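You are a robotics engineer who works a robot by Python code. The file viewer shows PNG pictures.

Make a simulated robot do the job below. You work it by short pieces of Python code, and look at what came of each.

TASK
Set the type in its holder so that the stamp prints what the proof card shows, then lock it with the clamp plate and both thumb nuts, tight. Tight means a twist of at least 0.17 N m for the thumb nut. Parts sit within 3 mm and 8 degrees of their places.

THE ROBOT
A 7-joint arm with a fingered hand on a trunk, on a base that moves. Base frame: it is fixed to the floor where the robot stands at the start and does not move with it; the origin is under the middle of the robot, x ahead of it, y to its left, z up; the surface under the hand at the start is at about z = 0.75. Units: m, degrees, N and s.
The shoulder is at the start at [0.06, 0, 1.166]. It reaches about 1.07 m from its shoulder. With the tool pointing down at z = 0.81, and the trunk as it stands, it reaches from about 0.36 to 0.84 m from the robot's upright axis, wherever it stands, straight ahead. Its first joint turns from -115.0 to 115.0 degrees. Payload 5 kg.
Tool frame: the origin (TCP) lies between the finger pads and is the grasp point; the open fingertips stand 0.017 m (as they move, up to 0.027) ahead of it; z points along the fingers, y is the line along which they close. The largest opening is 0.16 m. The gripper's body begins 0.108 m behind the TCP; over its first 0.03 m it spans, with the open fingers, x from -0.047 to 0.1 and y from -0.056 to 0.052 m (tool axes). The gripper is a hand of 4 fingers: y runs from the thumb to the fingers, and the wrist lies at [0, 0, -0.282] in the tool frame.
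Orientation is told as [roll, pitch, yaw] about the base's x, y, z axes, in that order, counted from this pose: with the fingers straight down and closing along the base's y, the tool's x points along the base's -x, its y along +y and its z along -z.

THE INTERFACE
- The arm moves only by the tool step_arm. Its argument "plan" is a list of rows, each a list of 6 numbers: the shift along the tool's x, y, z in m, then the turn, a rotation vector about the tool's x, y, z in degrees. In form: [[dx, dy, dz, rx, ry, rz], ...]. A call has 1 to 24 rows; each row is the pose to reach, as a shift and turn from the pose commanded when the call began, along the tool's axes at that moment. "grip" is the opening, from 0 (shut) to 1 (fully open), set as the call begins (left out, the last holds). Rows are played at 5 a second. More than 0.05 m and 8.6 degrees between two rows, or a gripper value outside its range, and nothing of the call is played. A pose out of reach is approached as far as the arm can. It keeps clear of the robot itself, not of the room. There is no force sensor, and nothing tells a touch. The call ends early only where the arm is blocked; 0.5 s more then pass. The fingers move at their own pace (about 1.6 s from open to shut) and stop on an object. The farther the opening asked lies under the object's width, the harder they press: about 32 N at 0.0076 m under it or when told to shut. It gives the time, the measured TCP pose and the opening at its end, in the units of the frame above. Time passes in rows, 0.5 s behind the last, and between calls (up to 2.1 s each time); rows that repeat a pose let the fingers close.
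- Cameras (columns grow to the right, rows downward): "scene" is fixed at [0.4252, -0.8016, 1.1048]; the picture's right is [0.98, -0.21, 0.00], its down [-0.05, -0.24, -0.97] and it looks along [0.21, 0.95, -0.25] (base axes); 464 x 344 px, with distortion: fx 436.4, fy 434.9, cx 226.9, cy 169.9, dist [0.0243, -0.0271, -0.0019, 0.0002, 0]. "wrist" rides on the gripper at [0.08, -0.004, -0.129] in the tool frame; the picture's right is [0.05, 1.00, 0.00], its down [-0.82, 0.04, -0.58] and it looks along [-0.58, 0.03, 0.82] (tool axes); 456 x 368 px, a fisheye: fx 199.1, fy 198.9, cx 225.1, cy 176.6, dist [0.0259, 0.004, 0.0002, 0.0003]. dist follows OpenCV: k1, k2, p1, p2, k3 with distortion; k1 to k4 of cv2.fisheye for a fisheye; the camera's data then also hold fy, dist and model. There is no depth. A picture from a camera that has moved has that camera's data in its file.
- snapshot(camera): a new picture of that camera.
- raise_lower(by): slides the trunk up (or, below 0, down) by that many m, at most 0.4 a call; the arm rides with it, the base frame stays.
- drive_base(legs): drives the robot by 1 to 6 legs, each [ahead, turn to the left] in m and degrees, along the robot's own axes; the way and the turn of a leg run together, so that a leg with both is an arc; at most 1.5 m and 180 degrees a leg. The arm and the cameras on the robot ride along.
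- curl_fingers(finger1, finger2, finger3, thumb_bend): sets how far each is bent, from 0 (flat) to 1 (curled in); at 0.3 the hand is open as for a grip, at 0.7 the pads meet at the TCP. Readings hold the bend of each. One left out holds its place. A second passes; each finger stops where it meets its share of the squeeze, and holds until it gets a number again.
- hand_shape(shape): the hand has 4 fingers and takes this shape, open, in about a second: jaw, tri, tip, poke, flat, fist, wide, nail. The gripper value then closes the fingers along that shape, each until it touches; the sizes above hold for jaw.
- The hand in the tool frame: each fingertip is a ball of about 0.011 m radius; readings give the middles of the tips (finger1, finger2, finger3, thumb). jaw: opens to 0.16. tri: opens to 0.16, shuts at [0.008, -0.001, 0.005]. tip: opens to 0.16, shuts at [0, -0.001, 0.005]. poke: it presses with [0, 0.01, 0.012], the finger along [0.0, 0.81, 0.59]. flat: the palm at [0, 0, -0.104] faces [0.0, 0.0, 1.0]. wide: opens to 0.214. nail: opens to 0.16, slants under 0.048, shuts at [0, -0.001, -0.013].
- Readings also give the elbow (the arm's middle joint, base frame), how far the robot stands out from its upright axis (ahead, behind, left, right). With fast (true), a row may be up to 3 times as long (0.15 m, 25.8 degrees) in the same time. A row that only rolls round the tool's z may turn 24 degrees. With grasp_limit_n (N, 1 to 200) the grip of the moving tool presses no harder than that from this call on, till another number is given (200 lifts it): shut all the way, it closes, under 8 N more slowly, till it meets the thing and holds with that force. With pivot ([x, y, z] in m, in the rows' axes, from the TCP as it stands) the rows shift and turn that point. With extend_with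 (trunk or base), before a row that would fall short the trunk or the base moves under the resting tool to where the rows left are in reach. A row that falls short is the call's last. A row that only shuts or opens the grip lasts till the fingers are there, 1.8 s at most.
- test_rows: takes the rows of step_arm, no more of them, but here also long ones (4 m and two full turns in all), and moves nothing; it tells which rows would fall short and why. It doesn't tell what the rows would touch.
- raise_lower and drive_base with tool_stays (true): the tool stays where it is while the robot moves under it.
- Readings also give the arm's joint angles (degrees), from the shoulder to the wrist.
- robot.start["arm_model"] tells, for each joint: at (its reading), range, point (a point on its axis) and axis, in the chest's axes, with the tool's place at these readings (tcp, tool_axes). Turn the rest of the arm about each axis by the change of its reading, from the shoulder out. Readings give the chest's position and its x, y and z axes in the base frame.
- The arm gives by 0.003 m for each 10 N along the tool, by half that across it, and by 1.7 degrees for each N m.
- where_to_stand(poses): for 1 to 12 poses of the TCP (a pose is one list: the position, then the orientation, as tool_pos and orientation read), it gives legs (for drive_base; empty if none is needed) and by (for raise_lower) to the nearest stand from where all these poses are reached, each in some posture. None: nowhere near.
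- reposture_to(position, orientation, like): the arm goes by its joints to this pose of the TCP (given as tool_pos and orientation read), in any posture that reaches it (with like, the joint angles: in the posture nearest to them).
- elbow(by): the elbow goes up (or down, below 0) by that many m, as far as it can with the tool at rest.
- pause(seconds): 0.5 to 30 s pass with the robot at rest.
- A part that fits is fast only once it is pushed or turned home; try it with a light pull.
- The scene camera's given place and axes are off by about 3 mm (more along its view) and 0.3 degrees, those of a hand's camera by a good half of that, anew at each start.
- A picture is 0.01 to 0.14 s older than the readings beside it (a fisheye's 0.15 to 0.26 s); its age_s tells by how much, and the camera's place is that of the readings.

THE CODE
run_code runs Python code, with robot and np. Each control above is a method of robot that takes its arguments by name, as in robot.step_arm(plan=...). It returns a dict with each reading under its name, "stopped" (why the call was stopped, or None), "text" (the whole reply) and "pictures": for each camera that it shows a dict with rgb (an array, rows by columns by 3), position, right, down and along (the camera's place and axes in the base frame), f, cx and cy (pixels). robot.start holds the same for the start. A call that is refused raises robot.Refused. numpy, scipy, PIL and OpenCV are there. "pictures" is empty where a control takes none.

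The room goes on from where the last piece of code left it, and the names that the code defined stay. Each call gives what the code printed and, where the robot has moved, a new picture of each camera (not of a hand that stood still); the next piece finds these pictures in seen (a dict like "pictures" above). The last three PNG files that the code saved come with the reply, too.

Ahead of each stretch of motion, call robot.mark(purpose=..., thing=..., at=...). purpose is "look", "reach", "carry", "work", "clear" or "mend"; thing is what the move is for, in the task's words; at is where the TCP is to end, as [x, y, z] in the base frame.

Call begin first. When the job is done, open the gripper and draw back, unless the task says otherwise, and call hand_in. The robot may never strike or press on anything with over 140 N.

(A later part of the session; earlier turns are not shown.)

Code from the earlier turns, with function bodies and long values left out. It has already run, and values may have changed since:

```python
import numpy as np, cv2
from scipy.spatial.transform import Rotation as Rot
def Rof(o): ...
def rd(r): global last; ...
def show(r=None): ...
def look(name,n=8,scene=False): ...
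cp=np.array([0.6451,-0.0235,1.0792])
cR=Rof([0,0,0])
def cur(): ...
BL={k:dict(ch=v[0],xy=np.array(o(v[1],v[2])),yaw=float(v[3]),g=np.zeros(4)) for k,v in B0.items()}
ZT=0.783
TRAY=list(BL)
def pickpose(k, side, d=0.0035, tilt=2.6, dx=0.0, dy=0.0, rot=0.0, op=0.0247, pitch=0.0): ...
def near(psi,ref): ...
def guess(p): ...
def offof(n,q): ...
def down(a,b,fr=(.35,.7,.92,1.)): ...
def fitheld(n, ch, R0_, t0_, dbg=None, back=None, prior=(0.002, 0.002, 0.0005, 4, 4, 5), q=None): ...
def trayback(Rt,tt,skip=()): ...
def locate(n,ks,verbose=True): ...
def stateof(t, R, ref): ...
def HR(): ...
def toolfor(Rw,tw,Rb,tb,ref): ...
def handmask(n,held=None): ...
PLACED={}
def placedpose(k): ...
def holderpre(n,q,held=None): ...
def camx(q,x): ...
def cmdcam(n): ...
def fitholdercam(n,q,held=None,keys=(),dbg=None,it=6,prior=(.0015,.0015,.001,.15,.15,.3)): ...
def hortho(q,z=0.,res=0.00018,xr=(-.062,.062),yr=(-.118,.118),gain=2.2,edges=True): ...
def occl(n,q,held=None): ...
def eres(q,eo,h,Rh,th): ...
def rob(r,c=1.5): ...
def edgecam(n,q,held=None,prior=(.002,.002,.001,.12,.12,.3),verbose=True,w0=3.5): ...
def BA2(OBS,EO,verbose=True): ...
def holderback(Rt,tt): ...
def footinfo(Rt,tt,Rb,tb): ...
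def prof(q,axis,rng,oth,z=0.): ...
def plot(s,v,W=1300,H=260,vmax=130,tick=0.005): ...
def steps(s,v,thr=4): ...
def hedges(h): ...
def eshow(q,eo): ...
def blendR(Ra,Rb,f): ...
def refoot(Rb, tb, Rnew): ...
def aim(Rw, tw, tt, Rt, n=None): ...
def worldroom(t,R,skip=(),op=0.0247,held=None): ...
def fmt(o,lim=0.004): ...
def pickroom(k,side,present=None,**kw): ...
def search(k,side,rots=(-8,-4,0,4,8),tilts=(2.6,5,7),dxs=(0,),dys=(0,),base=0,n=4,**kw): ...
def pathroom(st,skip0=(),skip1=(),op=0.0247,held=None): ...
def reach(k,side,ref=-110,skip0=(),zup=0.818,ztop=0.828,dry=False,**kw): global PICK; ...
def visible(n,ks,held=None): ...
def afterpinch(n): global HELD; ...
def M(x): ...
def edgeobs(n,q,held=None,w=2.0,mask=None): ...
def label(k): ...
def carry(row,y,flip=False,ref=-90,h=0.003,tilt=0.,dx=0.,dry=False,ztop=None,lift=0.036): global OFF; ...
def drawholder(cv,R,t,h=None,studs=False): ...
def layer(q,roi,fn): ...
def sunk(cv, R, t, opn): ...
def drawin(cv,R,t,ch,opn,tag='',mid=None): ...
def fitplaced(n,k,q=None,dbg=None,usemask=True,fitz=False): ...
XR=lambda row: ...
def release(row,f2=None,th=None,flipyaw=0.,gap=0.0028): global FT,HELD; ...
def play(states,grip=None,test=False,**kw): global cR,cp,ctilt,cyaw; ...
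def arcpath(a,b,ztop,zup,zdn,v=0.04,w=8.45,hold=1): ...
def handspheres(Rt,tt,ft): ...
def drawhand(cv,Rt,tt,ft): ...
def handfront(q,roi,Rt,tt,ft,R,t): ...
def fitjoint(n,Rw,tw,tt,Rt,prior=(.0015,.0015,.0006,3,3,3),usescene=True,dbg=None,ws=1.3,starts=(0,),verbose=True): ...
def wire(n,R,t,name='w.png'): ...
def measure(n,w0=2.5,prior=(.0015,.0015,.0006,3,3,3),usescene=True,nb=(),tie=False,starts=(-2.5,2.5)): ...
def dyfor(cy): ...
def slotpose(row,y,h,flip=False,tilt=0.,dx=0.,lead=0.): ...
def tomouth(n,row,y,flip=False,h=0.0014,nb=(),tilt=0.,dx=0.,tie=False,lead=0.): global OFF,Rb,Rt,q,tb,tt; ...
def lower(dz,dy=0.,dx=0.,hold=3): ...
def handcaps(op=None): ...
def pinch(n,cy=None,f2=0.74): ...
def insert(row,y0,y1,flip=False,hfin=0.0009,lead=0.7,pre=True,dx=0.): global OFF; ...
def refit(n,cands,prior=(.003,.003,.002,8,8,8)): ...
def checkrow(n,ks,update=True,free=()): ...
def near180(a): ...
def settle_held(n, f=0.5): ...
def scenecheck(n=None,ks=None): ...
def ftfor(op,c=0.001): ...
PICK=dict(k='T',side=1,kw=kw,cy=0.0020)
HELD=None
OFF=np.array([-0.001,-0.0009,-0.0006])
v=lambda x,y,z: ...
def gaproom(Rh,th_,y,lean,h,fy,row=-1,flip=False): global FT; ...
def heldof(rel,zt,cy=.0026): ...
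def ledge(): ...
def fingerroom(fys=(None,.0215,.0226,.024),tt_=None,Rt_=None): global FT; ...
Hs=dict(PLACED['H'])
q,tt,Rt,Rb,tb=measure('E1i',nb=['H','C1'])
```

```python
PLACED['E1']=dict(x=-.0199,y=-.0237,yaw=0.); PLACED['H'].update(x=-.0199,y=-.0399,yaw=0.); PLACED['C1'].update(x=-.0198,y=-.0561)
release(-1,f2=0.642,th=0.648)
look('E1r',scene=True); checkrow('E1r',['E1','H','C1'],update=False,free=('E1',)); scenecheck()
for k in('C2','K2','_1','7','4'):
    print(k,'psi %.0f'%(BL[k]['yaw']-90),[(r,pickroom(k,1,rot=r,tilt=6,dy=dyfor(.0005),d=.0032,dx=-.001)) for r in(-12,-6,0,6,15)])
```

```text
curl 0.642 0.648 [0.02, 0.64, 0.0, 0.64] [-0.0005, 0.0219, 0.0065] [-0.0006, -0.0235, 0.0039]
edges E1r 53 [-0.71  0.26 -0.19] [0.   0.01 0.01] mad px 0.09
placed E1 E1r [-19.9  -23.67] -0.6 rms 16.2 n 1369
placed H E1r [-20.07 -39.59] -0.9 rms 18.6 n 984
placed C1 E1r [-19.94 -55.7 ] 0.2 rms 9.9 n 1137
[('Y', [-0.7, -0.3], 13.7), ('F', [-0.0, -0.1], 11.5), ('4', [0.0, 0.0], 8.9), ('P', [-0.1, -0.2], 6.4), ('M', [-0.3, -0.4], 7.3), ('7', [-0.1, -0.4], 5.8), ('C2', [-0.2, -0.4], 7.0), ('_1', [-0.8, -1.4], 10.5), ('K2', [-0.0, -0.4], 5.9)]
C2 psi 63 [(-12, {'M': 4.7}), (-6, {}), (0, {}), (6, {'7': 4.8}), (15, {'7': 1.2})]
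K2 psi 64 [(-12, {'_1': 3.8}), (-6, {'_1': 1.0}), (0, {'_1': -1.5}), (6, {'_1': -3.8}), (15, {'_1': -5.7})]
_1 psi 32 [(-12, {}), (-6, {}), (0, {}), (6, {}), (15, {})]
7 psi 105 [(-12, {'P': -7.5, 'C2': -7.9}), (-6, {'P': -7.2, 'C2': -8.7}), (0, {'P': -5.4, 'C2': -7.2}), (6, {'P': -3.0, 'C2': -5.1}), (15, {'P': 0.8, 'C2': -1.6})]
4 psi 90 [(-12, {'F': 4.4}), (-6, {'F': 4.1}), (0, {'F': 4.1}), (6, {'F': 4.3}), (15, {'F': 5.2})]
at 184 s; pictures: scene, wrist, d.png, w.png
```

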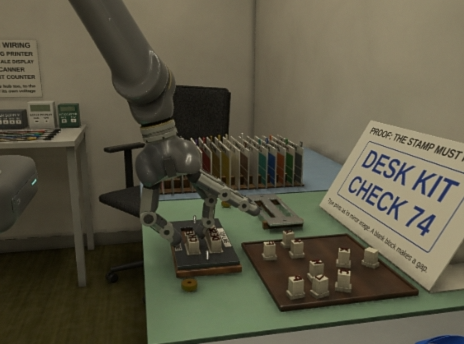

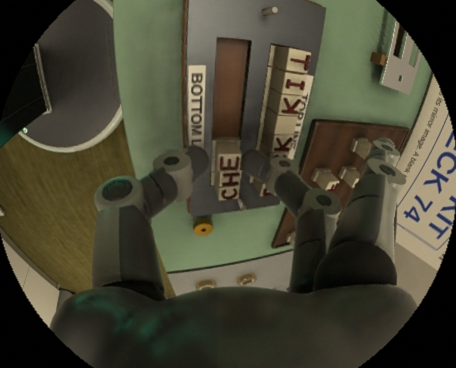

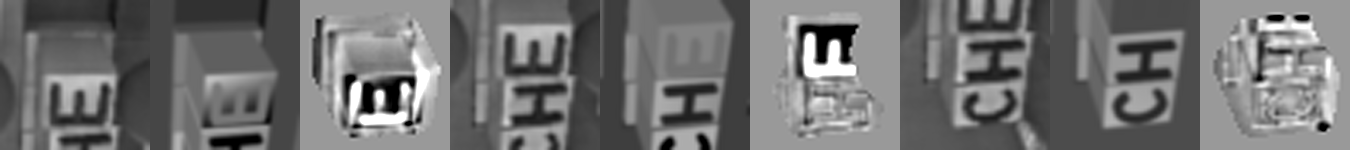

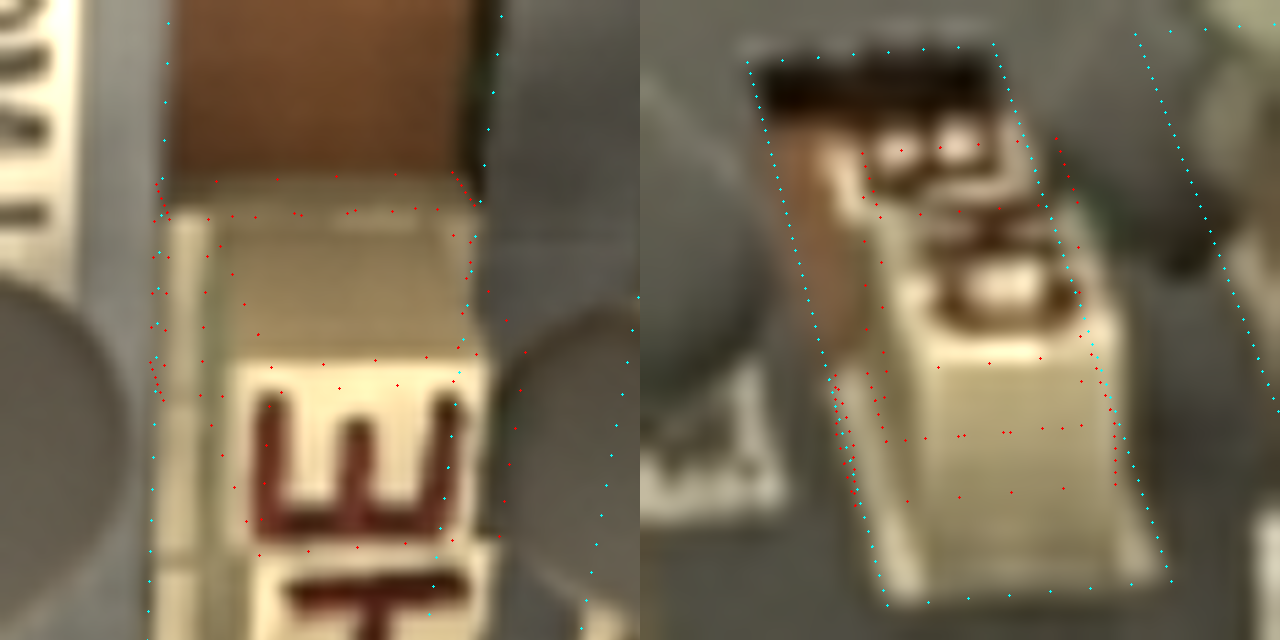

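```python
print(robot.start['arm_model'])
for k,rots in(('C2',(-10,0)),('K2',(-12,)),('_1',(0,)),('7',(15,)),('4',(0,))):
    for r in rots:
        for ref in(60,-280):
            t,R,psi,tv=pickpose(k,1,rot=r,tilt=6,d=.0032); psi=near(psi,ref)
            if psi<-320: continue
            st=arcpath(cur(),np.r_[t-OFF,psi,tv],0.84,0.826,t[2]+.028,hold=0)
            rr=play(st[np.unique(np.linspace(0,len(st)-1,min(24,len(st))).astype(int))],test=True)
            print(k,r,'psi %.0f'%psi,len(st),rr['text'][:330].replace('\n',' | '))
print(rr.keys())
```

```text
{'at': [7.23, 19.12, 5.62, 100.23, -21.9, 71.44, -110.68], 'range': [[-112.0, 112.0], [-18.0, 155.0], [-147.0, 147.0], [2.0, 147.0], [-164.0, 164.0], [-164.0, 164.0], [-172.0, 172.0]], 'point': [[0.0599, -0.0001, -0.0999], [0.0599, -0.0001, 0.0001], [0.0976, -0.0048, 0.1097], [0.223, -0.0169, 0.3527], [0.352, -0.0203, 0.3258], [0.5852, -0.0239, 0.1952], [0.5852, -0.0239, 0.1252]], 'axis': [[0.0001, 0.0, -1.0], [0.1259, 0.992, 0.0001], [0.3248, -0.0413, 0.9449], [0.0335, 0.9989, 0.0321], [0.8724, -0.0136, -0.4886], [0.3058, 0.8102, -0.5001], [0.0003, 0.0, -1.0]], 'slides': [False, False, False, False, False, False, False], 'tcp': [0.5853, -0.024, -0.0866], 'tool_axes': [[-1.0, 0.0, -0.0003], [0.0, 1.0, 0.0], [0.0003, 0.0, -1.0]]}
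C2 -10 psi 53 27 every row is in reach | fingertips at the last pose, as now bent (base frame): [[0.614, -0.184, 0.813], [0.711, -0.22, 0.783], [0.65, -0.135, 0.814], [0.748, -0.248, 0.78]]
C2 -10 psi -307 35 would fall short: row 18, 19, 20 (row 18: joint 7 at its end (1 is at the shoulder); short by 0.001 m and 18.0 degrees; another posture of the arm reaches the last pose; with extend_with the robot looks for a place from which the rows are in reach) | fingertips at the last pose, as now bent (base frame): [[0.614, -0.184, 0.813], [
C2 0 psi 63 28 would fall short: row 21, 22, 23, 24 (row 21: joint 7 at its end (1 is at the shoulder); short by 0.017 m and 3.0 degrees; another posture of the arm reaches the last pose; with extend_with the robot looks for a place from which the rows are in reach) | fingertips at the last pose, as now bent (base frame): [[0.607, -0.204, 0.813]
C2 0 psi -297 34 would fall short: row 19, 20, 21, 22, 23, 24 (row 19: joint 7 at its end (1 is at the shoulder); short by 0.001 m and 22.0 degrees; another posture of the arm reaches the last pose; with extend_with the robot looks for a place from which the rows are in reach) | fingertips at the last pose, as now bent (base frame): [[0.607, -0.20
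K2 -12 psi 52 27 every row is in reach | fingertips at the last pose, as now bent (base frame): [[0.653, -0.107, 0.813], [0.75, -0.144, 0.783], [0.689, -0.059, 0.814], [0.786, -0.172, 0.78]]
K2 -12 psi -308 35 would fall short: row 18, 19 (row 18: joint 7 at its end (1 is at the shoulder); short by 0.001 m and 13.0 degrees; another posture of the arm reaches the last pose; with extend_with the robot looks for a place from which the rows are in reach) | fingertips at the last pose, as now bent (base frame): [[0.653, -0.107, 0.813], [0.75
_1 0 psi 32 24 every row is in reach | fingertips at the last pose, as now bent (base frame): [[0.724, -0.079, 0.813], [0.802, -0.148, 0.783], [0.775, -0.047, 0.814], [0.826, -0.187, 0.78]]
7 15 psi 120 34 would fall short: row 18, 19 (row 18: joint 7 at its end (1 is at the shoulder); short by 0.013 m and 10.0 degrees; another posture of the arm reaches the last pose; with extend_with the robot looks for a place from which the rows are in reach) | fingertips at the last pose, as now bent (base frame): [[0.597, -0.329, 0.813], [0.66
7 15 psi -240 27 every row is in reach | fingertips at the last pose, as now bent (base frame): [[0.597, -0.329, 0.813], [0.667, -0.253, 0.783], [0.566, -0.277, 0.814], [0.707, -0.229, 0.78]]
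4 0 psi 90 31 every row is in reach | fingertips at the last pose, as now bent (base frame): [[0.58, -0.137, 0.813], [0.679, -0.106, 0.783], [0.579, -0.077, 0.815], [0.725, -0.106, 0.78]]
4 0 psi -270 31 every row is in reach | fingertips at the last pose, as now bent (base frame): [[0.58, -0.137, 0.813], [0.679, -0.106, 0.783], [0.579, -0.077, 0.815], [0.725, -0.106, 0.78]]
dict_keys(['stopped', 'text', 'every row is in reach', 'fingertips at the last pose, as now bent (base frame)', 'pictures'])
at 184 s; pictures: scene, wrist
```

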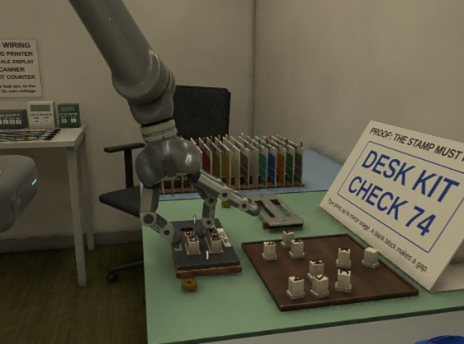

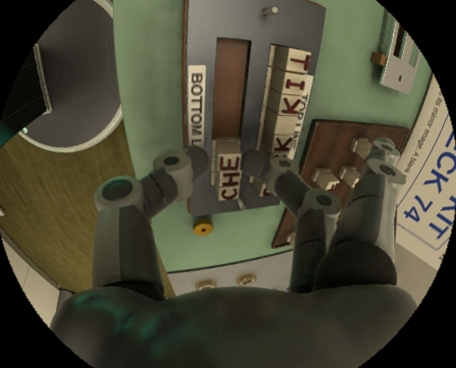

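```python
AM=robot.start['arm_model']; print({k:v for k,v in last.items() if 'chest' in k or 'elbow' in k})
def fk(qd):
    T=np.eye(4); pts=[]
    for a,p,ax,qq in zip(AM['at'],AM['point'],AM['axis'],qd):
        R=Rot.from_rotvec(np.array(ax)/np.linalg.norm(ax)*(qq-a),degrees=True).as_matrix(); M=np.eye(4); M[:3,:3]=R; M[:3,3]=np.array(p)-R@p
        pts.append((T@np.r_[p,1])[:3]); T=T@M
    return (T@np.r_[AM['tcp'],1])[:3],T[:3,:3]@np.array(AM['tool_axes']).T,np.array(pts)
print(last.keys())
```

```text
{'elbow': [0.219, 0.0047, 1.3926], 'chest position': [0.0603, 0.0004, 1.0155], 'chest axes': [[1.0, 0.0, 0.0], [0.0, 1.0, -0.0001], [0.0, 0.0001, 1.0]]}
dict_keys(['stopped', 't', 'tool_pos', 'orientation', 'opening', 'shape', 'bend', 'fingertips', 'joint angles', 'elbow', 'trunk travel left (down, up)', 'robot x, y, heading', 'stands out', 'chest position', 'chest axes'])
at 184 s; pictures: none, as the robot has not moved
```

```python
from scipy.optimize import least_squares
def fkb(qd):
    t,R,pts=fk(qd); c=np.array(last['chest position']); A=np.array(last['chest axes']).T
    return A@t+c,A@R,pts@A.T+c
t_,R_,pts=fkb(last['joint angles']); print(t_,last['tool_pos'],pts[3],last['elbow'],Rot.from_matrix(R_@Rof(last['orientation']).T).as_rotvec(degrees=True))
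def ik(t,R,q0,fix):
    def f(qd):
        a,B,_=fkb(qd); return np.r_[(a-t)*1000,Rot.from_matrix(B@R.T).as_rotvec(degrees=True),(qd[fix[0]]-fix[1])]
    s=least_squares(f,q0); return s.x,s.cost
def sweep(t,R,j7,q3s=(-60,-40,-20,0,20,40,60)):
    for q3 in q3s:
        x,c=ik(t,R,np.r_[15+q3*.7,40,q3,90,0,55,j7],(2,q3)); print('   ',np.round(x),'elbow',np.round(fkb(x)[2][3],2),'' if c<.1 else 'cost %.1f'%c)
for k,r in(('C2',-10),('K2',-12),('4',0)):
    t,R,psi,tv=pickpose(k,1,rot=r,tilt=6,d=.0032); print(k,psi); sweep(t,R,-180)
```

```text
[ 0.50980733 -0.05152619  0.79678305] [0.5099, -0.0518, 0.7968] [0.2196167  0.00593402 1.39148821] [0.219, 0.0047, 1.3926] [ 0.0676799  -0.09675281 -0.07267374]
C2 52.734616515152
    [  -9.   65.  -60.   71.   26.   95. -221.] elbow [0.48 0.02 1.16] 
    [  -0.   57.  -40.   71.   11.   84. -209.] elbow [ 0.46 -0.02  1.2 ] 
    [  10.   52.  -20.   71.   -4.   79. -197.] elbow [ 0.44 -0.07  1.23] 
    [  22.   50.    0.   71.  -20.   77. -187.] elbow [ 0.42 -0.12  1.23] 
    [  33.   52.   20.   71.  -37.   78. -178.] elbow [ 0.4  -0.17  1.23] 
    [  44.   57.   40.   71.  -56.   83. -170.] elbow [ 0.38 -0.22  1.2 ] 
    [  52.   65.   60.   71.  -79.   93. -165.] elbow [ 0.37 -0.26  1.16] 
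K2 52.4415446322742
    [ -14.   67.  -60.   67.   26.   97. -213.] elbow [0.48 0.06 1.15] 
    [  -6.   58.  -40.   67.   12.   87. -202.] elbow [0.47 0.01 1.19] 
    [   4.   54.  -20.   67.   -4.   81. -191.] elbow [ 0.45 -0.04  1.21] 
    [  15.   52.   -0.   67.  -20.   79. -181.] elbow [ 0.44 -0.08  1.22] 
    [  26.   54.   20.   67.  -37.   80. -172.] elbow [ 0.43 -0.13  1.21] 
    [  36.   58.   40.   67.  -57.   85. -164.] elbow [ 0.42 -0.18  1.19] 
    [  44.   67.   60.   67.  -79.   94. -159.] elbow [ 0.41 -0.23  1.15] 
4 90.4440558367279
    [ -27.   59.  -60.   87.   25.   84. -246.] elbow [0.44 0.12 1.2 ] 
    [ -17.   49.  -40.   87.   10.   74. -232.] elbow [0.42 0.06 1.25] 
    [  -4.   43.  -20.   87.   -5.   69. -219.] elbow [0.41 0.01 1.27] 
    [  10.   42.    0.   87.  -20.   68. -208.] elbow [ 0.4  -0.05  1.28] 
    [  24.   43.   20.   87.  -36.   69. -198.] elbow [ 0.39 -0.1   1.27] 
    [  36.   49.   40.   87.  -54.   75. -189.] elbow [ 0.38 -0.16  1.25] 
    [  47.   59.   60.   87.  -76.   86. -183.] elbow [ 0.38 -0.22  1.2 ]
at 184 s; pictures: none, as the robot has not moved
```

```python
def reach_hi(k,side,ref,skip0,zh=0.822,ztop=0.85,zup=0.828,**kw):
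    global PICK,GOAL
    t,R,psi,tv=pickpose(k,side,**kw); psi=near(psi,ref); GOAL=np.r_[t-OFF,psi,tv]; PICK=dict(k=k,side=side,kw=kw)
    hv=GOAL.copy(); hv[2]=zh; st=arcpath(cur(),hv,ztop,zup,zh+.014,hold=1)
    print(k,'psi %.0f'%psi,len(st),'rows; room',pathroom(st,skip0,(k,)),'at pick',pickroom(k,side,**kw))
    robot.mark(purpose='reach',thing=label(k),at=[float(v) for v in t]); play(st); show()
    print('read-cmd',np.round((np.array(last['tool_pos'])-cp)*1e3,1),np.round(Rot.from_matrix(Rof(last['orientation'])@cR.T).as_rotvec(degrees=True),1))
PLACED['E1'].update(y=-.0236); PLACED['H'].update(y=-.0397); PLACED['C1'].update(y=-.0558)
reach_hi('C2',1,60,('E1',),rot=-10,tilt=6,dy=dyfor(.0004),d=.0034,dx=.0012)
look('C2h'); ks=visible('C2h',TRAY,None) if False else ['C2','7','M','P','4','F']
qq,t1,R1=locate('C2h',ks); print('C2 in tool frame',np.round(R1.T@(np.r_[BL['C2']['xy'],ZT]-t1)*1e3,2))
```

```text
C2 psi 53 27 rows; room {'hS': (3.3, 0), 'hE2': (4.9, 0), 'hK3': (3.9, 0), 'hH': (1.8, 0)} at pick {}
{'t': 189.6, 'stopped': None, 'tool_pos': [0.7287, -0.2344, 0.8196], 'orientation': [6.3, -0.2, 52.8], 'opening': 0.1376, 'bend': [0.02, 0.64, 0.0, 0.64], 'fingertips': [[0.0299, 0.124, -0.0146], [-0.0005, 0.0219, 0.0065], [-0.0304, 0.1249, -0.0149], [0.0005, -0.025, 0.0043]], 'joint angles': [45.6, 55.6, 44.1, 69.3, -59.9, 88.3, -171.3]}
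read-cmd [ 0.  -0.9 -2.4] [0.3 0.1 0.1]
C2h tool-cmd [-1.43 -1.35 -0.85] [-0.06  0.1  -0.03] px [0.09 0.05 0.36 0.1  1.7  0.38]
C2 in tool frame [-1.74 -3.54 35.89]
at 190 s; pictures: scene, wrist
```

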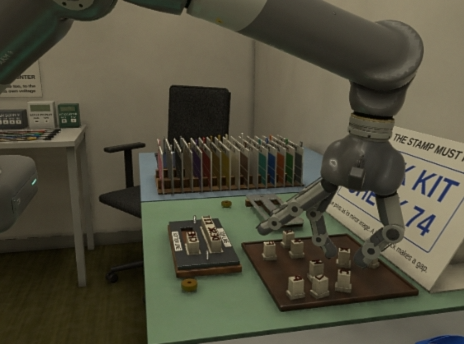

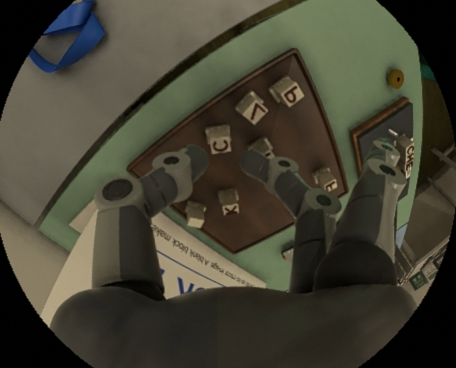

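```python
g=GOAL.copy(); g[2]+=0.0007
play(down(cur(),g,(.3,.65,.9,1.))); show(); PICK['cy']=0.0016
ez=last['tool_pos'][2]-(GOAL[2]); print('z vs plan',ez)
if -0.0022<ez<0.0002:
    pinch('C2p'); settle_held('C2p',f=1.); print(np.round(HELD['R'],3))
```

```text
{'t': 190.8, 'stopped': None, 'tool_pos': [0.7299, -0.2348, 0.788], 'orientation': [6.3, -0.2, 52.8], 'opening': 0.1376, 'bend': [0.02, 0.64, 0.0, 0.64], 'fingertips': [[0.0299, 0.124, -0.0146], [-0.0005, 0.0219, 0.0065], [-0.0304, 0.1249, -0.0149], [0.0005, -0.025, 0.0043]], 'joint angles': [45.3, 58.0, 43.3, 70.0, -59.8, 84.7, -169.3]}
z vs plan 0.0009803007146730325
at 191 s; pictures: scene, wrist
```

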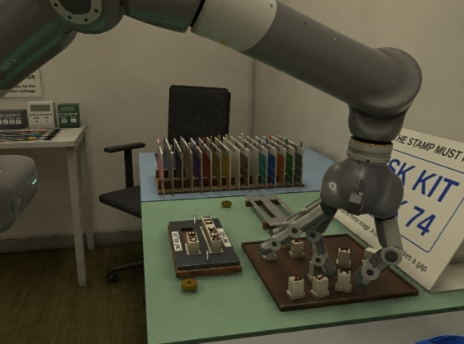

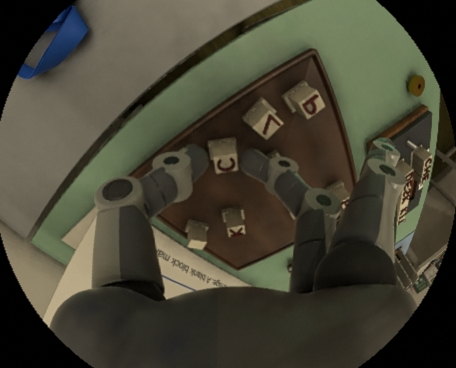

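```python
look('C2a'); qq,t1,R1=locate('C2a',['7','P','K2','_1']); print('C2 in tool frame',np.round(R1.T@(np.r_[BL['C2']['xy'],ZT]-t1)*1e3,2))
s=robot.snapshot(camera='wrist'); print(s.get('tool_pos'))
```

```text
C2a tool-cmd [ 0.08 -1.84  0.5 ] [ 0.06 -0.08  0.02] px [0.07 0.02 0.09 0.08]
C2 in tool frame [-1.14  1.43  3.3 ]
None
at 191 s; pictures: none, as the robot has not moved
```

```python
g=cur(); g[2]-=0.0026; play(np.array([g,g])); show()
OFF=np.array([0.0,-.0018,0.0])
pinch('C2p'); settle_held('C2p',f=1.); print(np.round(HELD['R'],3))
```

```text
{'t': 191.2, 'stopped': None, 'tool_pos': [0.7292, -0.2355, 0.7847], 'orientation': [6.3, -0.2, 52.8], 'opening': 0.1376, 'bend': [0.02, 0.64, 0.0, 0.64], 'fingertips': [[0.0299, 0.124, -0.0146], [-0.0005, 0.0219, 0.0065], [-0.0304, 0.1249, -0.0149], [0.0005, -0.025, 0.0043]], 'joint angles': [45.4, 58.1, 43.3, 70.4, -59.8, 84.3, -169.0]}
thumb aim 0.677 [0.02, 0.66, 0.0, 0.67] [0.0002, 0.0197, 0.0059] [0.0004, -0.0179, 0.0048]
['7', 'P', 'K2']
C2p tool-cmd [-0.94 -2.05 -0.09] [ 0.02 -0.02  0.05] px [0.06 0.11 0.09]
stood at [-1.93  1.08  0.06]
held C2p t [-2.46  2.26  0.04] d [-0.53  0.24 -0.03] [-0.35  0.63  4.56] rms 7.4
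world lean [0.97 0.63] yaw change -4.47 foot shift [-1.09  0.82  0.15]
gap 15.6 [-2.46  2.39  0.04]
[[ 0.095  0.995 -0.02 ]
 [ 0.991 -0.093  0.098]
 [ 0.095 -0.029 -0.995]]
at 192 s; pictures: scene, wrist, d.png
```

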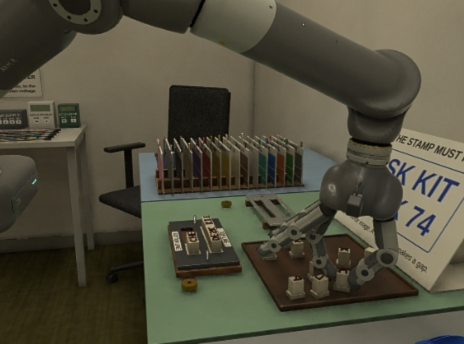

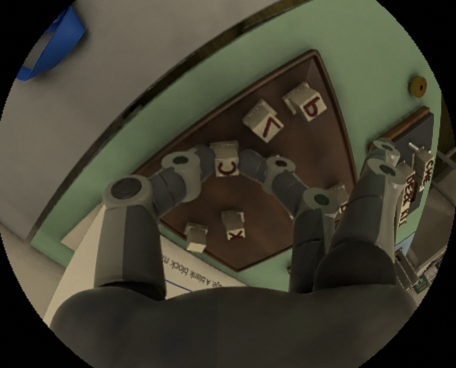

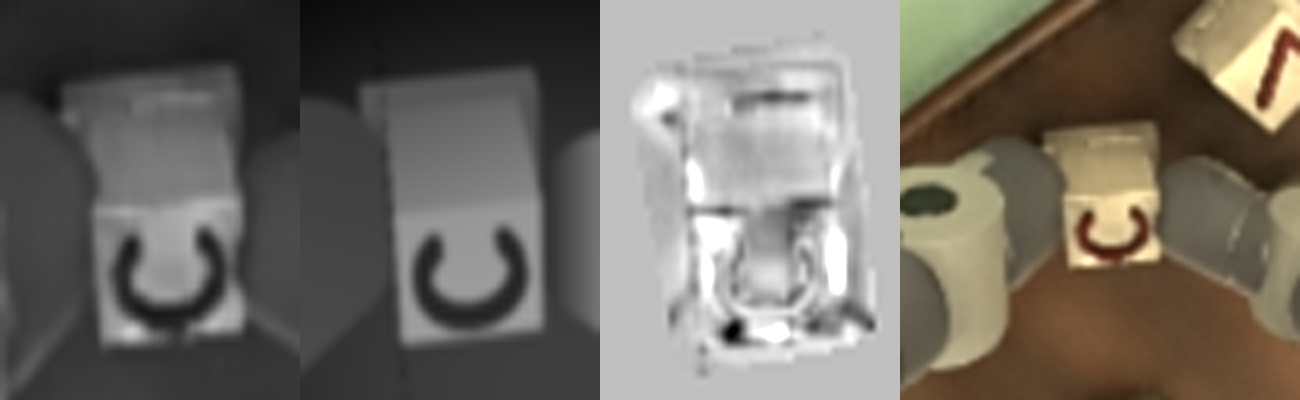

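```python
carry(-1,-.0033,ref=-90,h=0.0046,tilt=7.0,ztop=0.848,lift=0.042)
look('C2c',scene=True); q,tt,Rt,Rb,tb=measure('C2c',nb=['E1','H'],prior=(.0015,.0015,.0004,3,3,3)); ledge(); fingerroom((None,))
```

```text
C2 psi -96 [ -1.8 -12.4] 31 rows; room {'foot-hE1': (4.5, 25)}
{'t': 199.2, 'stopped': None, 'tool_pos': [0.5122, -0.0282, 0.8022], 'orientation': [12.7, -0.5, -96.3], 'opening': 0.1306, 'bend': [0.02, 0.66, 0.0, 0.67], 'fingertips': [[0.0299, 0.124, -0.0146], [0.0004, 0.0191, 0.0047], [-0.0304, 0.1249, -0.0149], [0.0004, -0.0179, 0.0048]], 'joint angles': [35.1, 9.4, 33.1, 140.7, -24.6, 22.7, 14.8]}
edges C2c 36 [ 0.73  0.32 -0.12] [ 0.01 -0.01 -0.02] mad px 0.15
placed E1 C2c [-19.33 -23.41] -0.8 rms 11.1 n 332
placed H C2c [-19.96 -40.24] -0.3 rms 12.2 n 716
tool-cmd [-0.58 -0.97 -1.13] [ 0.01 -0.01 -0.02]
starts [(35061, [-0.1, 2.0, 0.3]), (35063, [-0.1, 2.0, 0.3])]
joint C2c in hand [-2.44  3.02 -0.37] d(world) [ 0.52 -0.03  0.53] [-0.12  2.01  0.27] rms 3.9
foot in holder frame [-19.65  -3.04   4.9 ] yaw 0.27 lean x -4.99 y 0.11
foot corners [[-31.6, -11.1, 3.9], [-31.6, 4.9, 3.8], [-7.7, -11.0, 6.0], [-7.7, 5.0, 5.9]]
[(None, {})]
at 199 s; pictures: scene, wrist, d.png, w.png
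```

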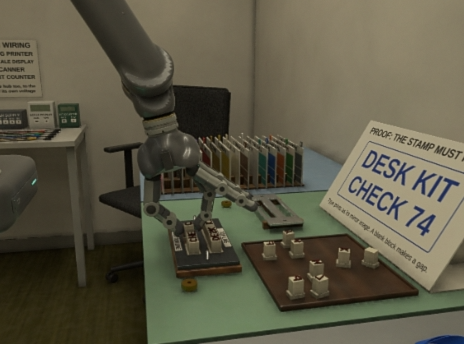

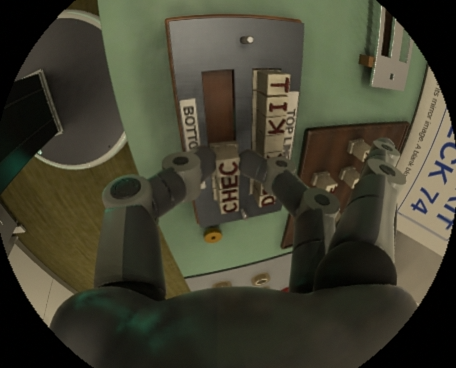

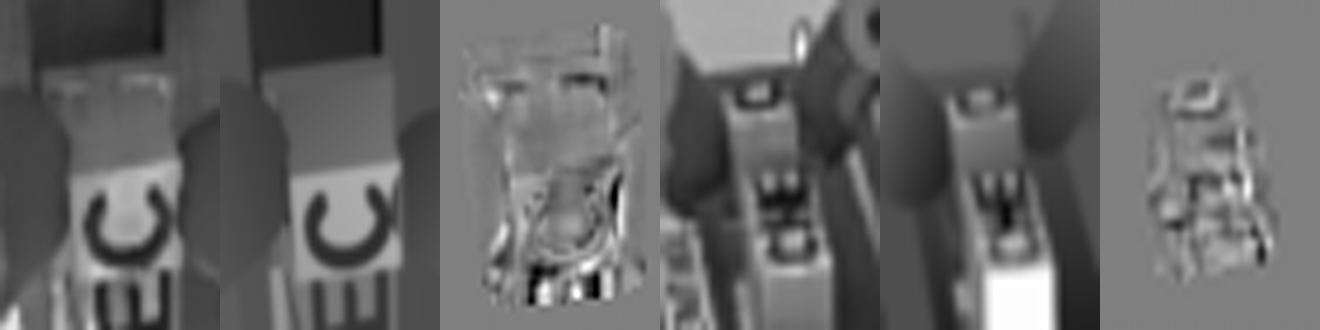

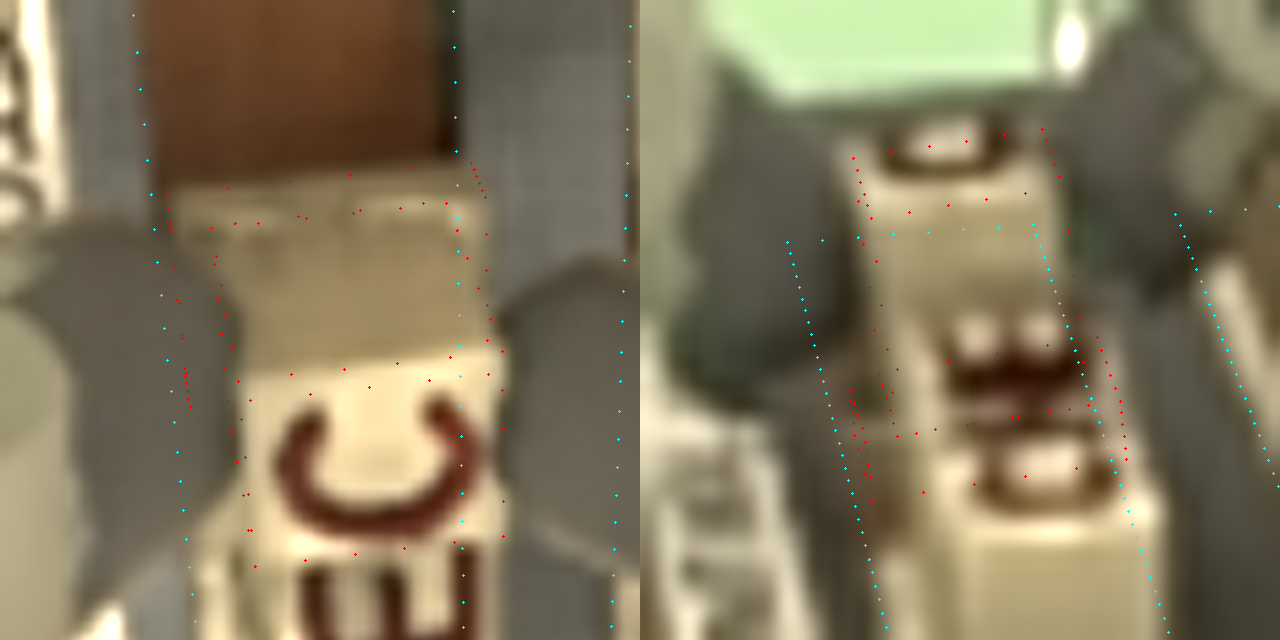

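```python
tomouth('C2m',-1,-.0045,h=0.0024,tilt=6.3,dx=.0001,nb=['E1'],lead=0.4); ledge()
for k,y in(('E1',-.025),): sv=dict(PLACED[k]); PLACED[k]['y']=y
fingerroom((None,.0228),tt+HR()@[0,-.0045,-.0056],Rt); PLACED['E1']=sv
```

```text
move [-0.79 -1.3  -2.63] [-0.24 -0.34 -1.29]
edges C2m 36 [-0.32  0.51 -0.16] [ 0.01  0.01 -0.08] mad px 0.15
placed E1 C2m [-19.27 -23.65] -0.4 rms 6.7 n 346
tool-cmd [-1.02 -0.47 -1.25] [ 0.01  0.01 -0.08]
starts [(33946, [-0.1, 0.4, -0.1]), (33945, [-0.2, 0.5, -0.1])]
joint C2m in hand [-2.26  3.06 -0.72] d(world) [-0.03  0.18  0.35] [-0.16  0.51 -0.15] rms 3.6
foot in holder frame [-20.56  -3.91   2.61] yaw -0.15 lean x -5.77 y 0.59
foot corners [[-32.5, -11.9, 1.5], [-32.5, 4.1, 1.3], [-8.6, -11.9, 3.9], [-8.6, 4.1, 3.7]]
[(None, {'E1': 0.6, 'top': -1.0}), (0.0228, {'K3': 1.5, '_2': 2.8, 'E1': 2.4, 'top': -2.0})]
at 200 s; pictures: scene, wrist, d.png, w.png
```

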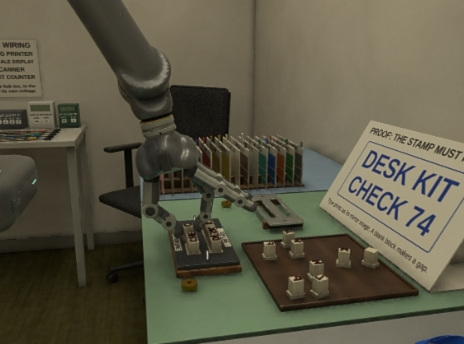

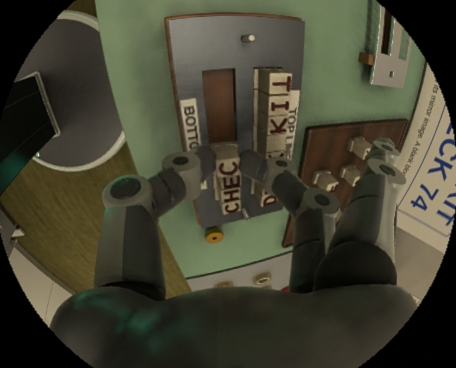

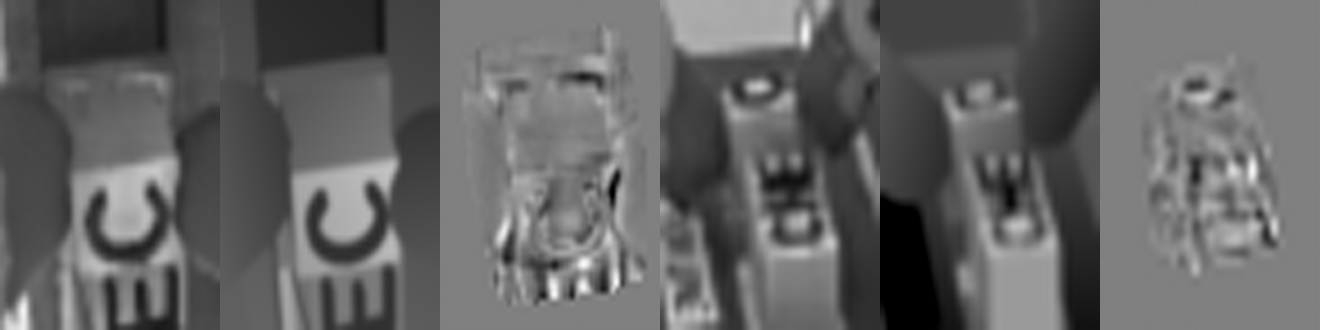

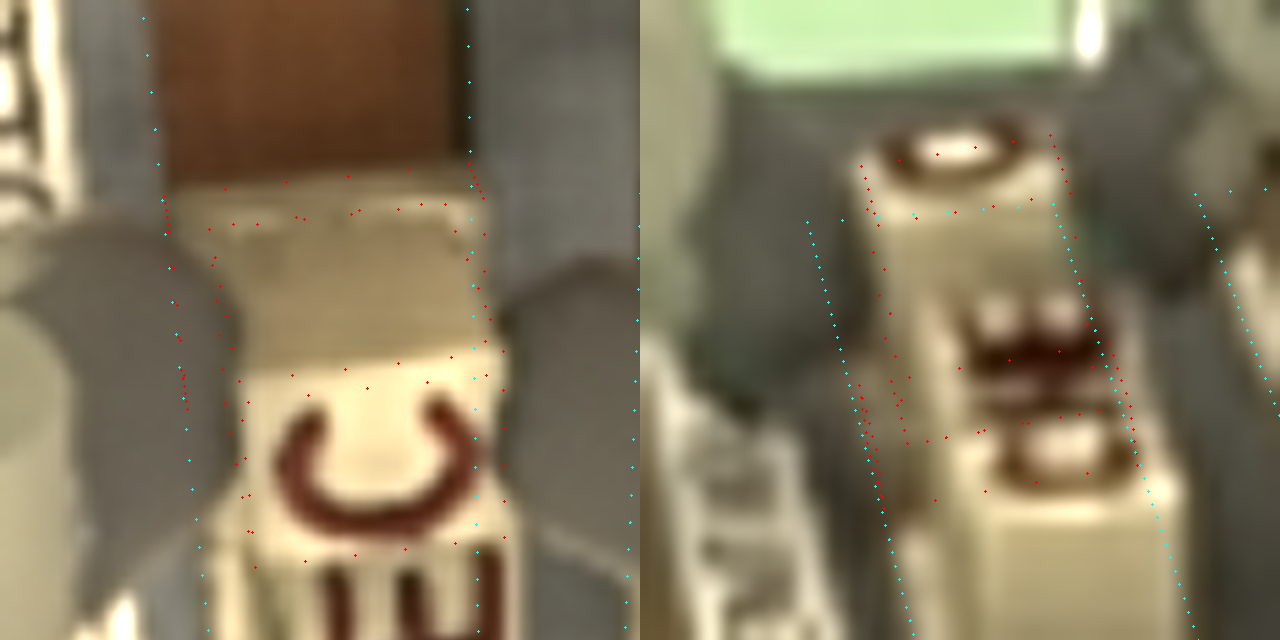

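```python
lower(-0.0052,-0.0053,0.0007); show(); PLACED['E1']['y']=-.0248; PLACED['H']['y']=-.0408; PLACED['C1']['y']=-.0568
look('C2i',scene=True); q,tt,Rt,Rb,tb=measure('C2i',nb=['E1','H','C1'],prior=(.0015,.0015,.0003,3,3,3)); ledge(); fingerroom((None,.0228))
```

```text
{'t': 202.2, 'stopped': None, 'tool_pos': [0.5108, -0.0341, 0.7959], 'orientation': [13.7, -0.5, -96.8], 'opening': 0.1306, 'bend': [0.02, 0.66, 0.0, 0.67], 'fingertips': [[0.0299, 0.124, -0.0146], [0.0004, 0.0191, 0.0047], [-0.0304, 0.1249, -0.0149], [0.0004, -0.0179, 0.0048]], 'joint angles': [34.0, 10.1, 30.9, 141.7, -26.9, 19.7, 18.1]}
edges C2i 45 [-0.4  -0.21 -0.29] [ 0.    0.01 -0.08] mad px 0.16
placed E1 C2i [-19.58 -25.49] 0.3 rms 5.9 n 353
placed H C2i [-19.96 -41.15] 0.1 rms 6.9 n 786
placed C1 C2i [-19.82 -57.17] 0.4 rms 7.9 n 1062
tool-cmd [-1.11 -1.21 -1.37] [ 0.    0.01 -0.08]
starts [(31449, [0.2, -0.2, 0.5]), (31477, [0.4, -0.1, 0.5])]
joint C2i in hand [-2.2   3.1  -0.96] d(world) [-0.    0.07  0.24] [ 0.18 -0.22  0.52] rms 3.3
foot in holder frame [-19.83  -9.78  -2.46] yaw 0.35 lean x -5.99 y 0.36
foot corners [[-31.7, -17.9, -3.7], [-31.8, -1.9, -3.8], [-7.9, -17.7, -1.1], [-7.9, -1.7, -1.3]]
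[(None, {'E1': -0.5, 'top': -0.7}), (0.0228, {'S': 2.3, 'K3': 0.9, 'E1': 1.7, 'top': -1.8})]
at 202 s; pictures: scene, wrist, d.png, w.png
```

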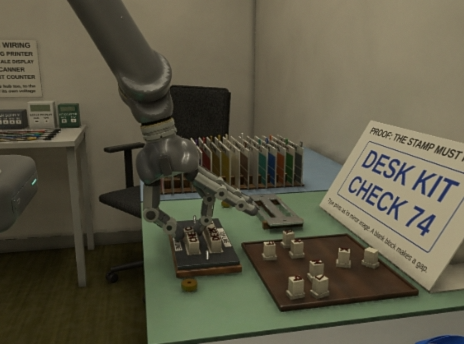

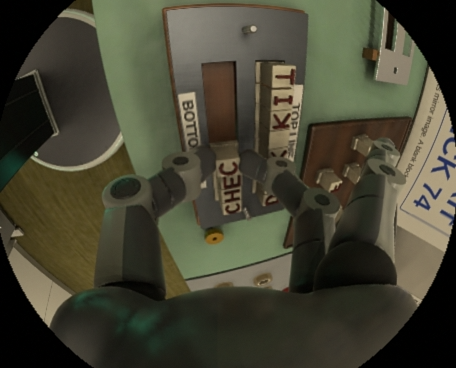

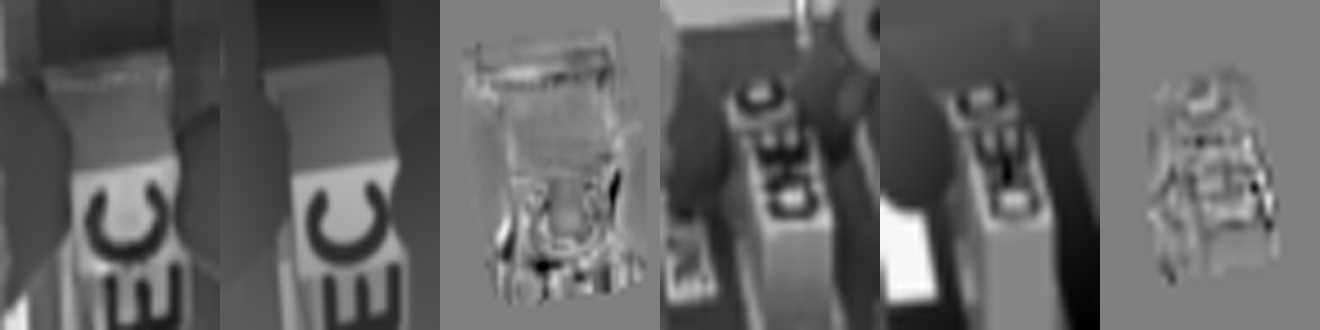

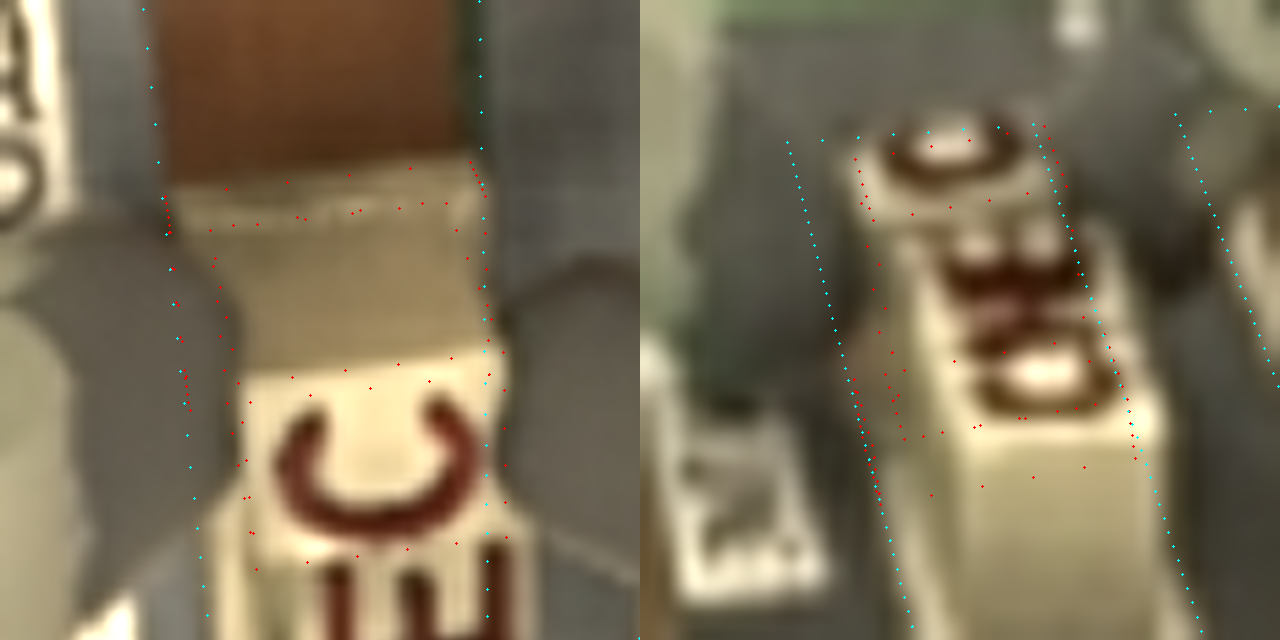

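```python
PLACED['C2']=dict(x=-.0199,y=-.0093,yaw=0.); PLACED['E1'].update(x=-.0197,y=-.0253); PLACED['H'].update(y=-.0412); PLACED['C1'].update(y=-.0572)
release(-1,f2=0.642,th=0.648)
look('C2r',scene=True); checkrow('C2r',['C2','E1','K3'],update=False,free=('C2',)); scenecheck()
for r in(-14,-12,-10,-8):
    print(r,[(dx,pickroom('K2',1,rot=r,tilt=6,dy=dyfor(.0004),d=.0034,dx=dx)) for dx in(-.001,0,.001,.002)])
```

```text
curl 0.642 0.648 [0.02, 0.64, 0.0, 0.64] [0.0004, 0.0231, 0.0068] [0.0003, -0.0237, 0.0042]
edges C2r 48 [-0.23 -0.34 -0.27] [-0.    0.01 -0.06] mad px 0.15
placed C2 C2r [-20.71  -8.2 ] -0.2 rms 7.1 n 1335
placed E1 C2r [-19.69 -24.95] 0.1 rms 13.6 n 1055
placed K3 C2r [20.69 -9.18] -0.0 rms 7.5 n 570
[('Y', [-0.8, -0.2], 13.9), ('F', [-0.0, -0.1], 11.4), ('4', [0.0, 0.0], 8.8), ('P', [-0.1, -0.1], 6.5), ('M', [-0.3, -0.4], 7.5), ('7', [-0.1, -0.3], 6.0), ('_1', [-0.8, -1.4], 10.4), ('K2', [0.0, -0.4], 6.0)]
-14 [(-0.001, {'_1': 4.7}), (0, {'_1': 5.6}), (0.001, {}), (0.002, {})]
-12 [(-0.001, {'_1': 3.7}), (0, {'_1': 4.6}), (0.001, {'_1': 5.5}), (0.002, {})]
-10 [(-0.001, {'_1': 2.8}), (0, {'_1': 3.7}), (0.001, {'_1': 4.6}), (0.002, {'_1': 5.4})]
-8 [(-0.001, {'_1': 1.8}), (0, {'_1': 2.7}), (0.001, {'_1': 3.6}), (0.002, {'_1': 4.5})]
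at 203 s; pictures: scene, wrist, d.png, w.png
```

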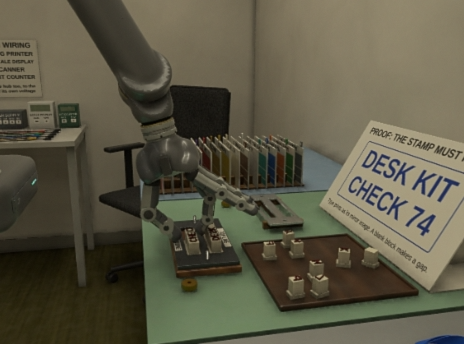

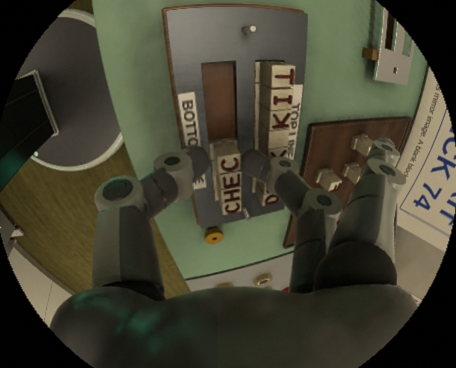

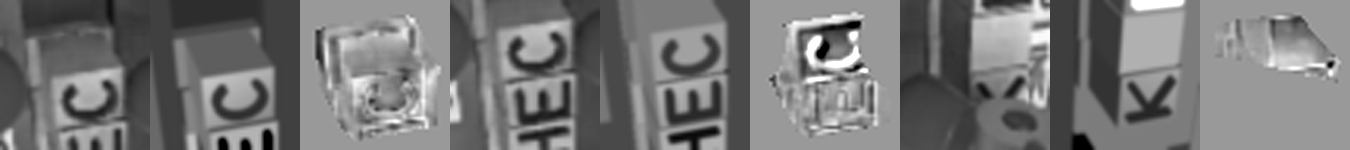

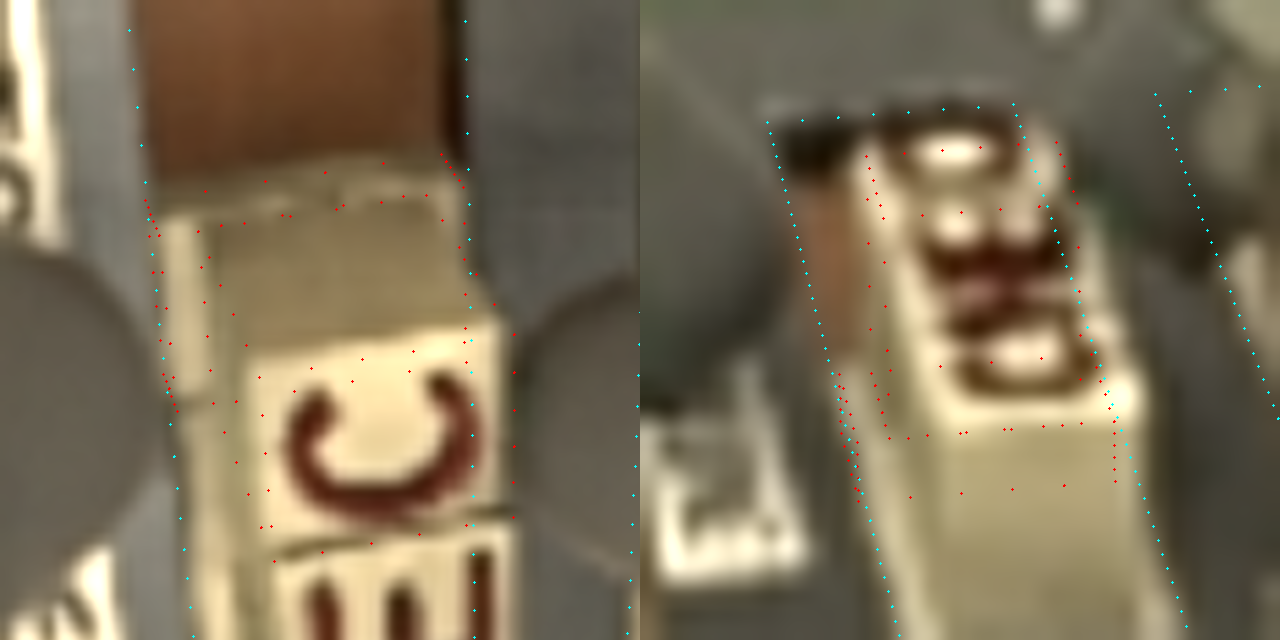

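```python
PLACED['C2'].update(x=-.0201,y=-.0087); OFF=np.array([-.001,-.0017,-.0004])
reach_hi('K2',1,60,('C2',),rot=-10,tilt=6,dy=dyfor(.0006),d=.0034,dx=.001)
look('K2h'); qq,t1,R1=locate('K2h',['K2','_1','7','M','P','4']); 
def rel_goal(k,t1,R1): 
    d=GOAL[:3]-cp; print(k,'in tool frame at the goal',np.round(R1.T@(np.r_[BL[k]['xy'],ZT]-t1-d)*1e3,2))
rel_goal('K2',t1,R1)
```

```text
K2 psi 54 28 rows; room {'hS': (3.3, 0), 'hK3': (2.1, 0), 'h_2': (4.7, 0), 'hE1': (3.2, 0)} at pick {'_1': 4.5}
{'t': 209.7, 'stopped': None, 'tool_pos': [0.7685, -0.1585, 0.8197], 'orientation': [6.3, 0.0, 54.3], 'opening': 0.1381, 'bend': [0.02, 0.64, 0.0, 0.64], 'fingertips': [[0.0299, 0.124, -0.0146], [0.0005, 0.0224, 0.0058], [-0.0304, 0.1249, -0.0149], [0.0001, -0.0258, 0.0058]], 'joint angles': [37.1, 57.9, 44.3, 64.9, -61.3, 90.5, -167.5]}
read-cmd [ 0.7 -1.2 -2.3] [ 0.2  0.2 -0.1]
K2h tool-cmd [-1.14 -2.15 -1.13] [-0.04  0.06 -0.02] px [0.21 2.39 0.03 0.02 0.13 0.21]
K2 in tool frame at the goal [-1.45  1.28  0.36]
at 210 s; pictures: scene, wrist
```

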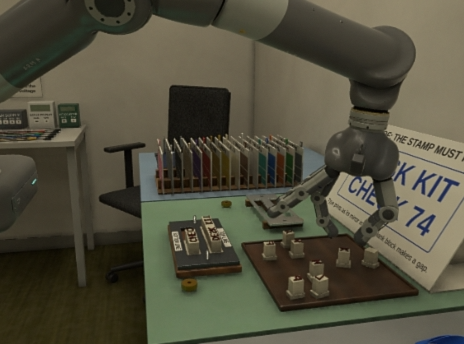

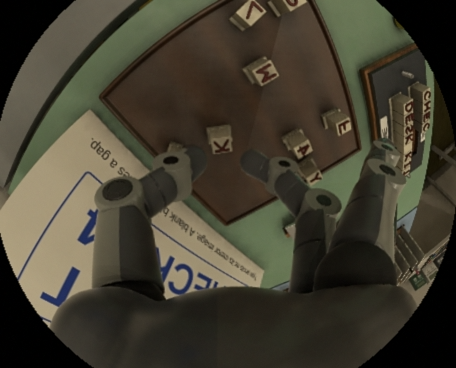

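```python
g=GOAL.copy(); g[2]-=0.0008
play(down(cur(),g,(.3,.65,.9,1.,1.))); show(); PICK['cy']=0.0016
look('K2a'); qq,t1,R1=locate('K2a',['7','P','M','F']); rel=R1.T@(np.r_[BL['K2']['xy'],ZT]-t1); print('in tool frame',np.round(rel*1e3,2))
if -.0012<rel[2]<.0012:
    pinch('K2p'); settle_held('K2p',f=1.); print(np.round(HELD['R'],3))
```

```text
{'t': 211.0, 'stopped': None, 'tool_pos': [0.7673, -0.1588, 0.7841], 'orientation': [6.2, 0.0, 54.3], 'opening': 0.1381, 'bend': [0.02, 0.64, 0.0, 0.64], 'fingertips': [[0.0299, 0.124, -0.0146], [0.0005, 0.0224, 0.0058], [-0.0304, 0.1249, -0.0149], [0.0001, -0.0258, 0.0058]], 'joint angles': [37.6, 60.9, 45.2, 66.1, -62.8, 87.0, -164.7]}
K2a tool-cmd [-1.   -1.26 -0.88] [-0.03  0.04 -0.02] px [0.08 0.15 0.09 0.09]
in tool frame [-0.64  0.94 -0.23]
thumb aim 0.677 [0.02, 0.66, 0.0, 0.67] [-0.0003, 0.0188, 0.0054] [-0.0002, -0.0176, 0.0039]
['M']
stood at [-1.    1.15  0.27]
held K2p t [-1.83  1.14  0.18] d [-0.83 -0.69 -0.09] [-1.16  1.58  3.99] rms 5.8
world lean [2.13 0.87] yaw change -3.83 foot shift [-0.54  0.24  0.11]
gap 14.4 [-1.83  2.02  0.18]
[[ 0.108  0.994 -0.034]
 [ 0.991 -0.104  0.083]
 [ 0.079 -0.043 -0.996]]
at 212 s; pictures: scene, wrist, d.png
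```

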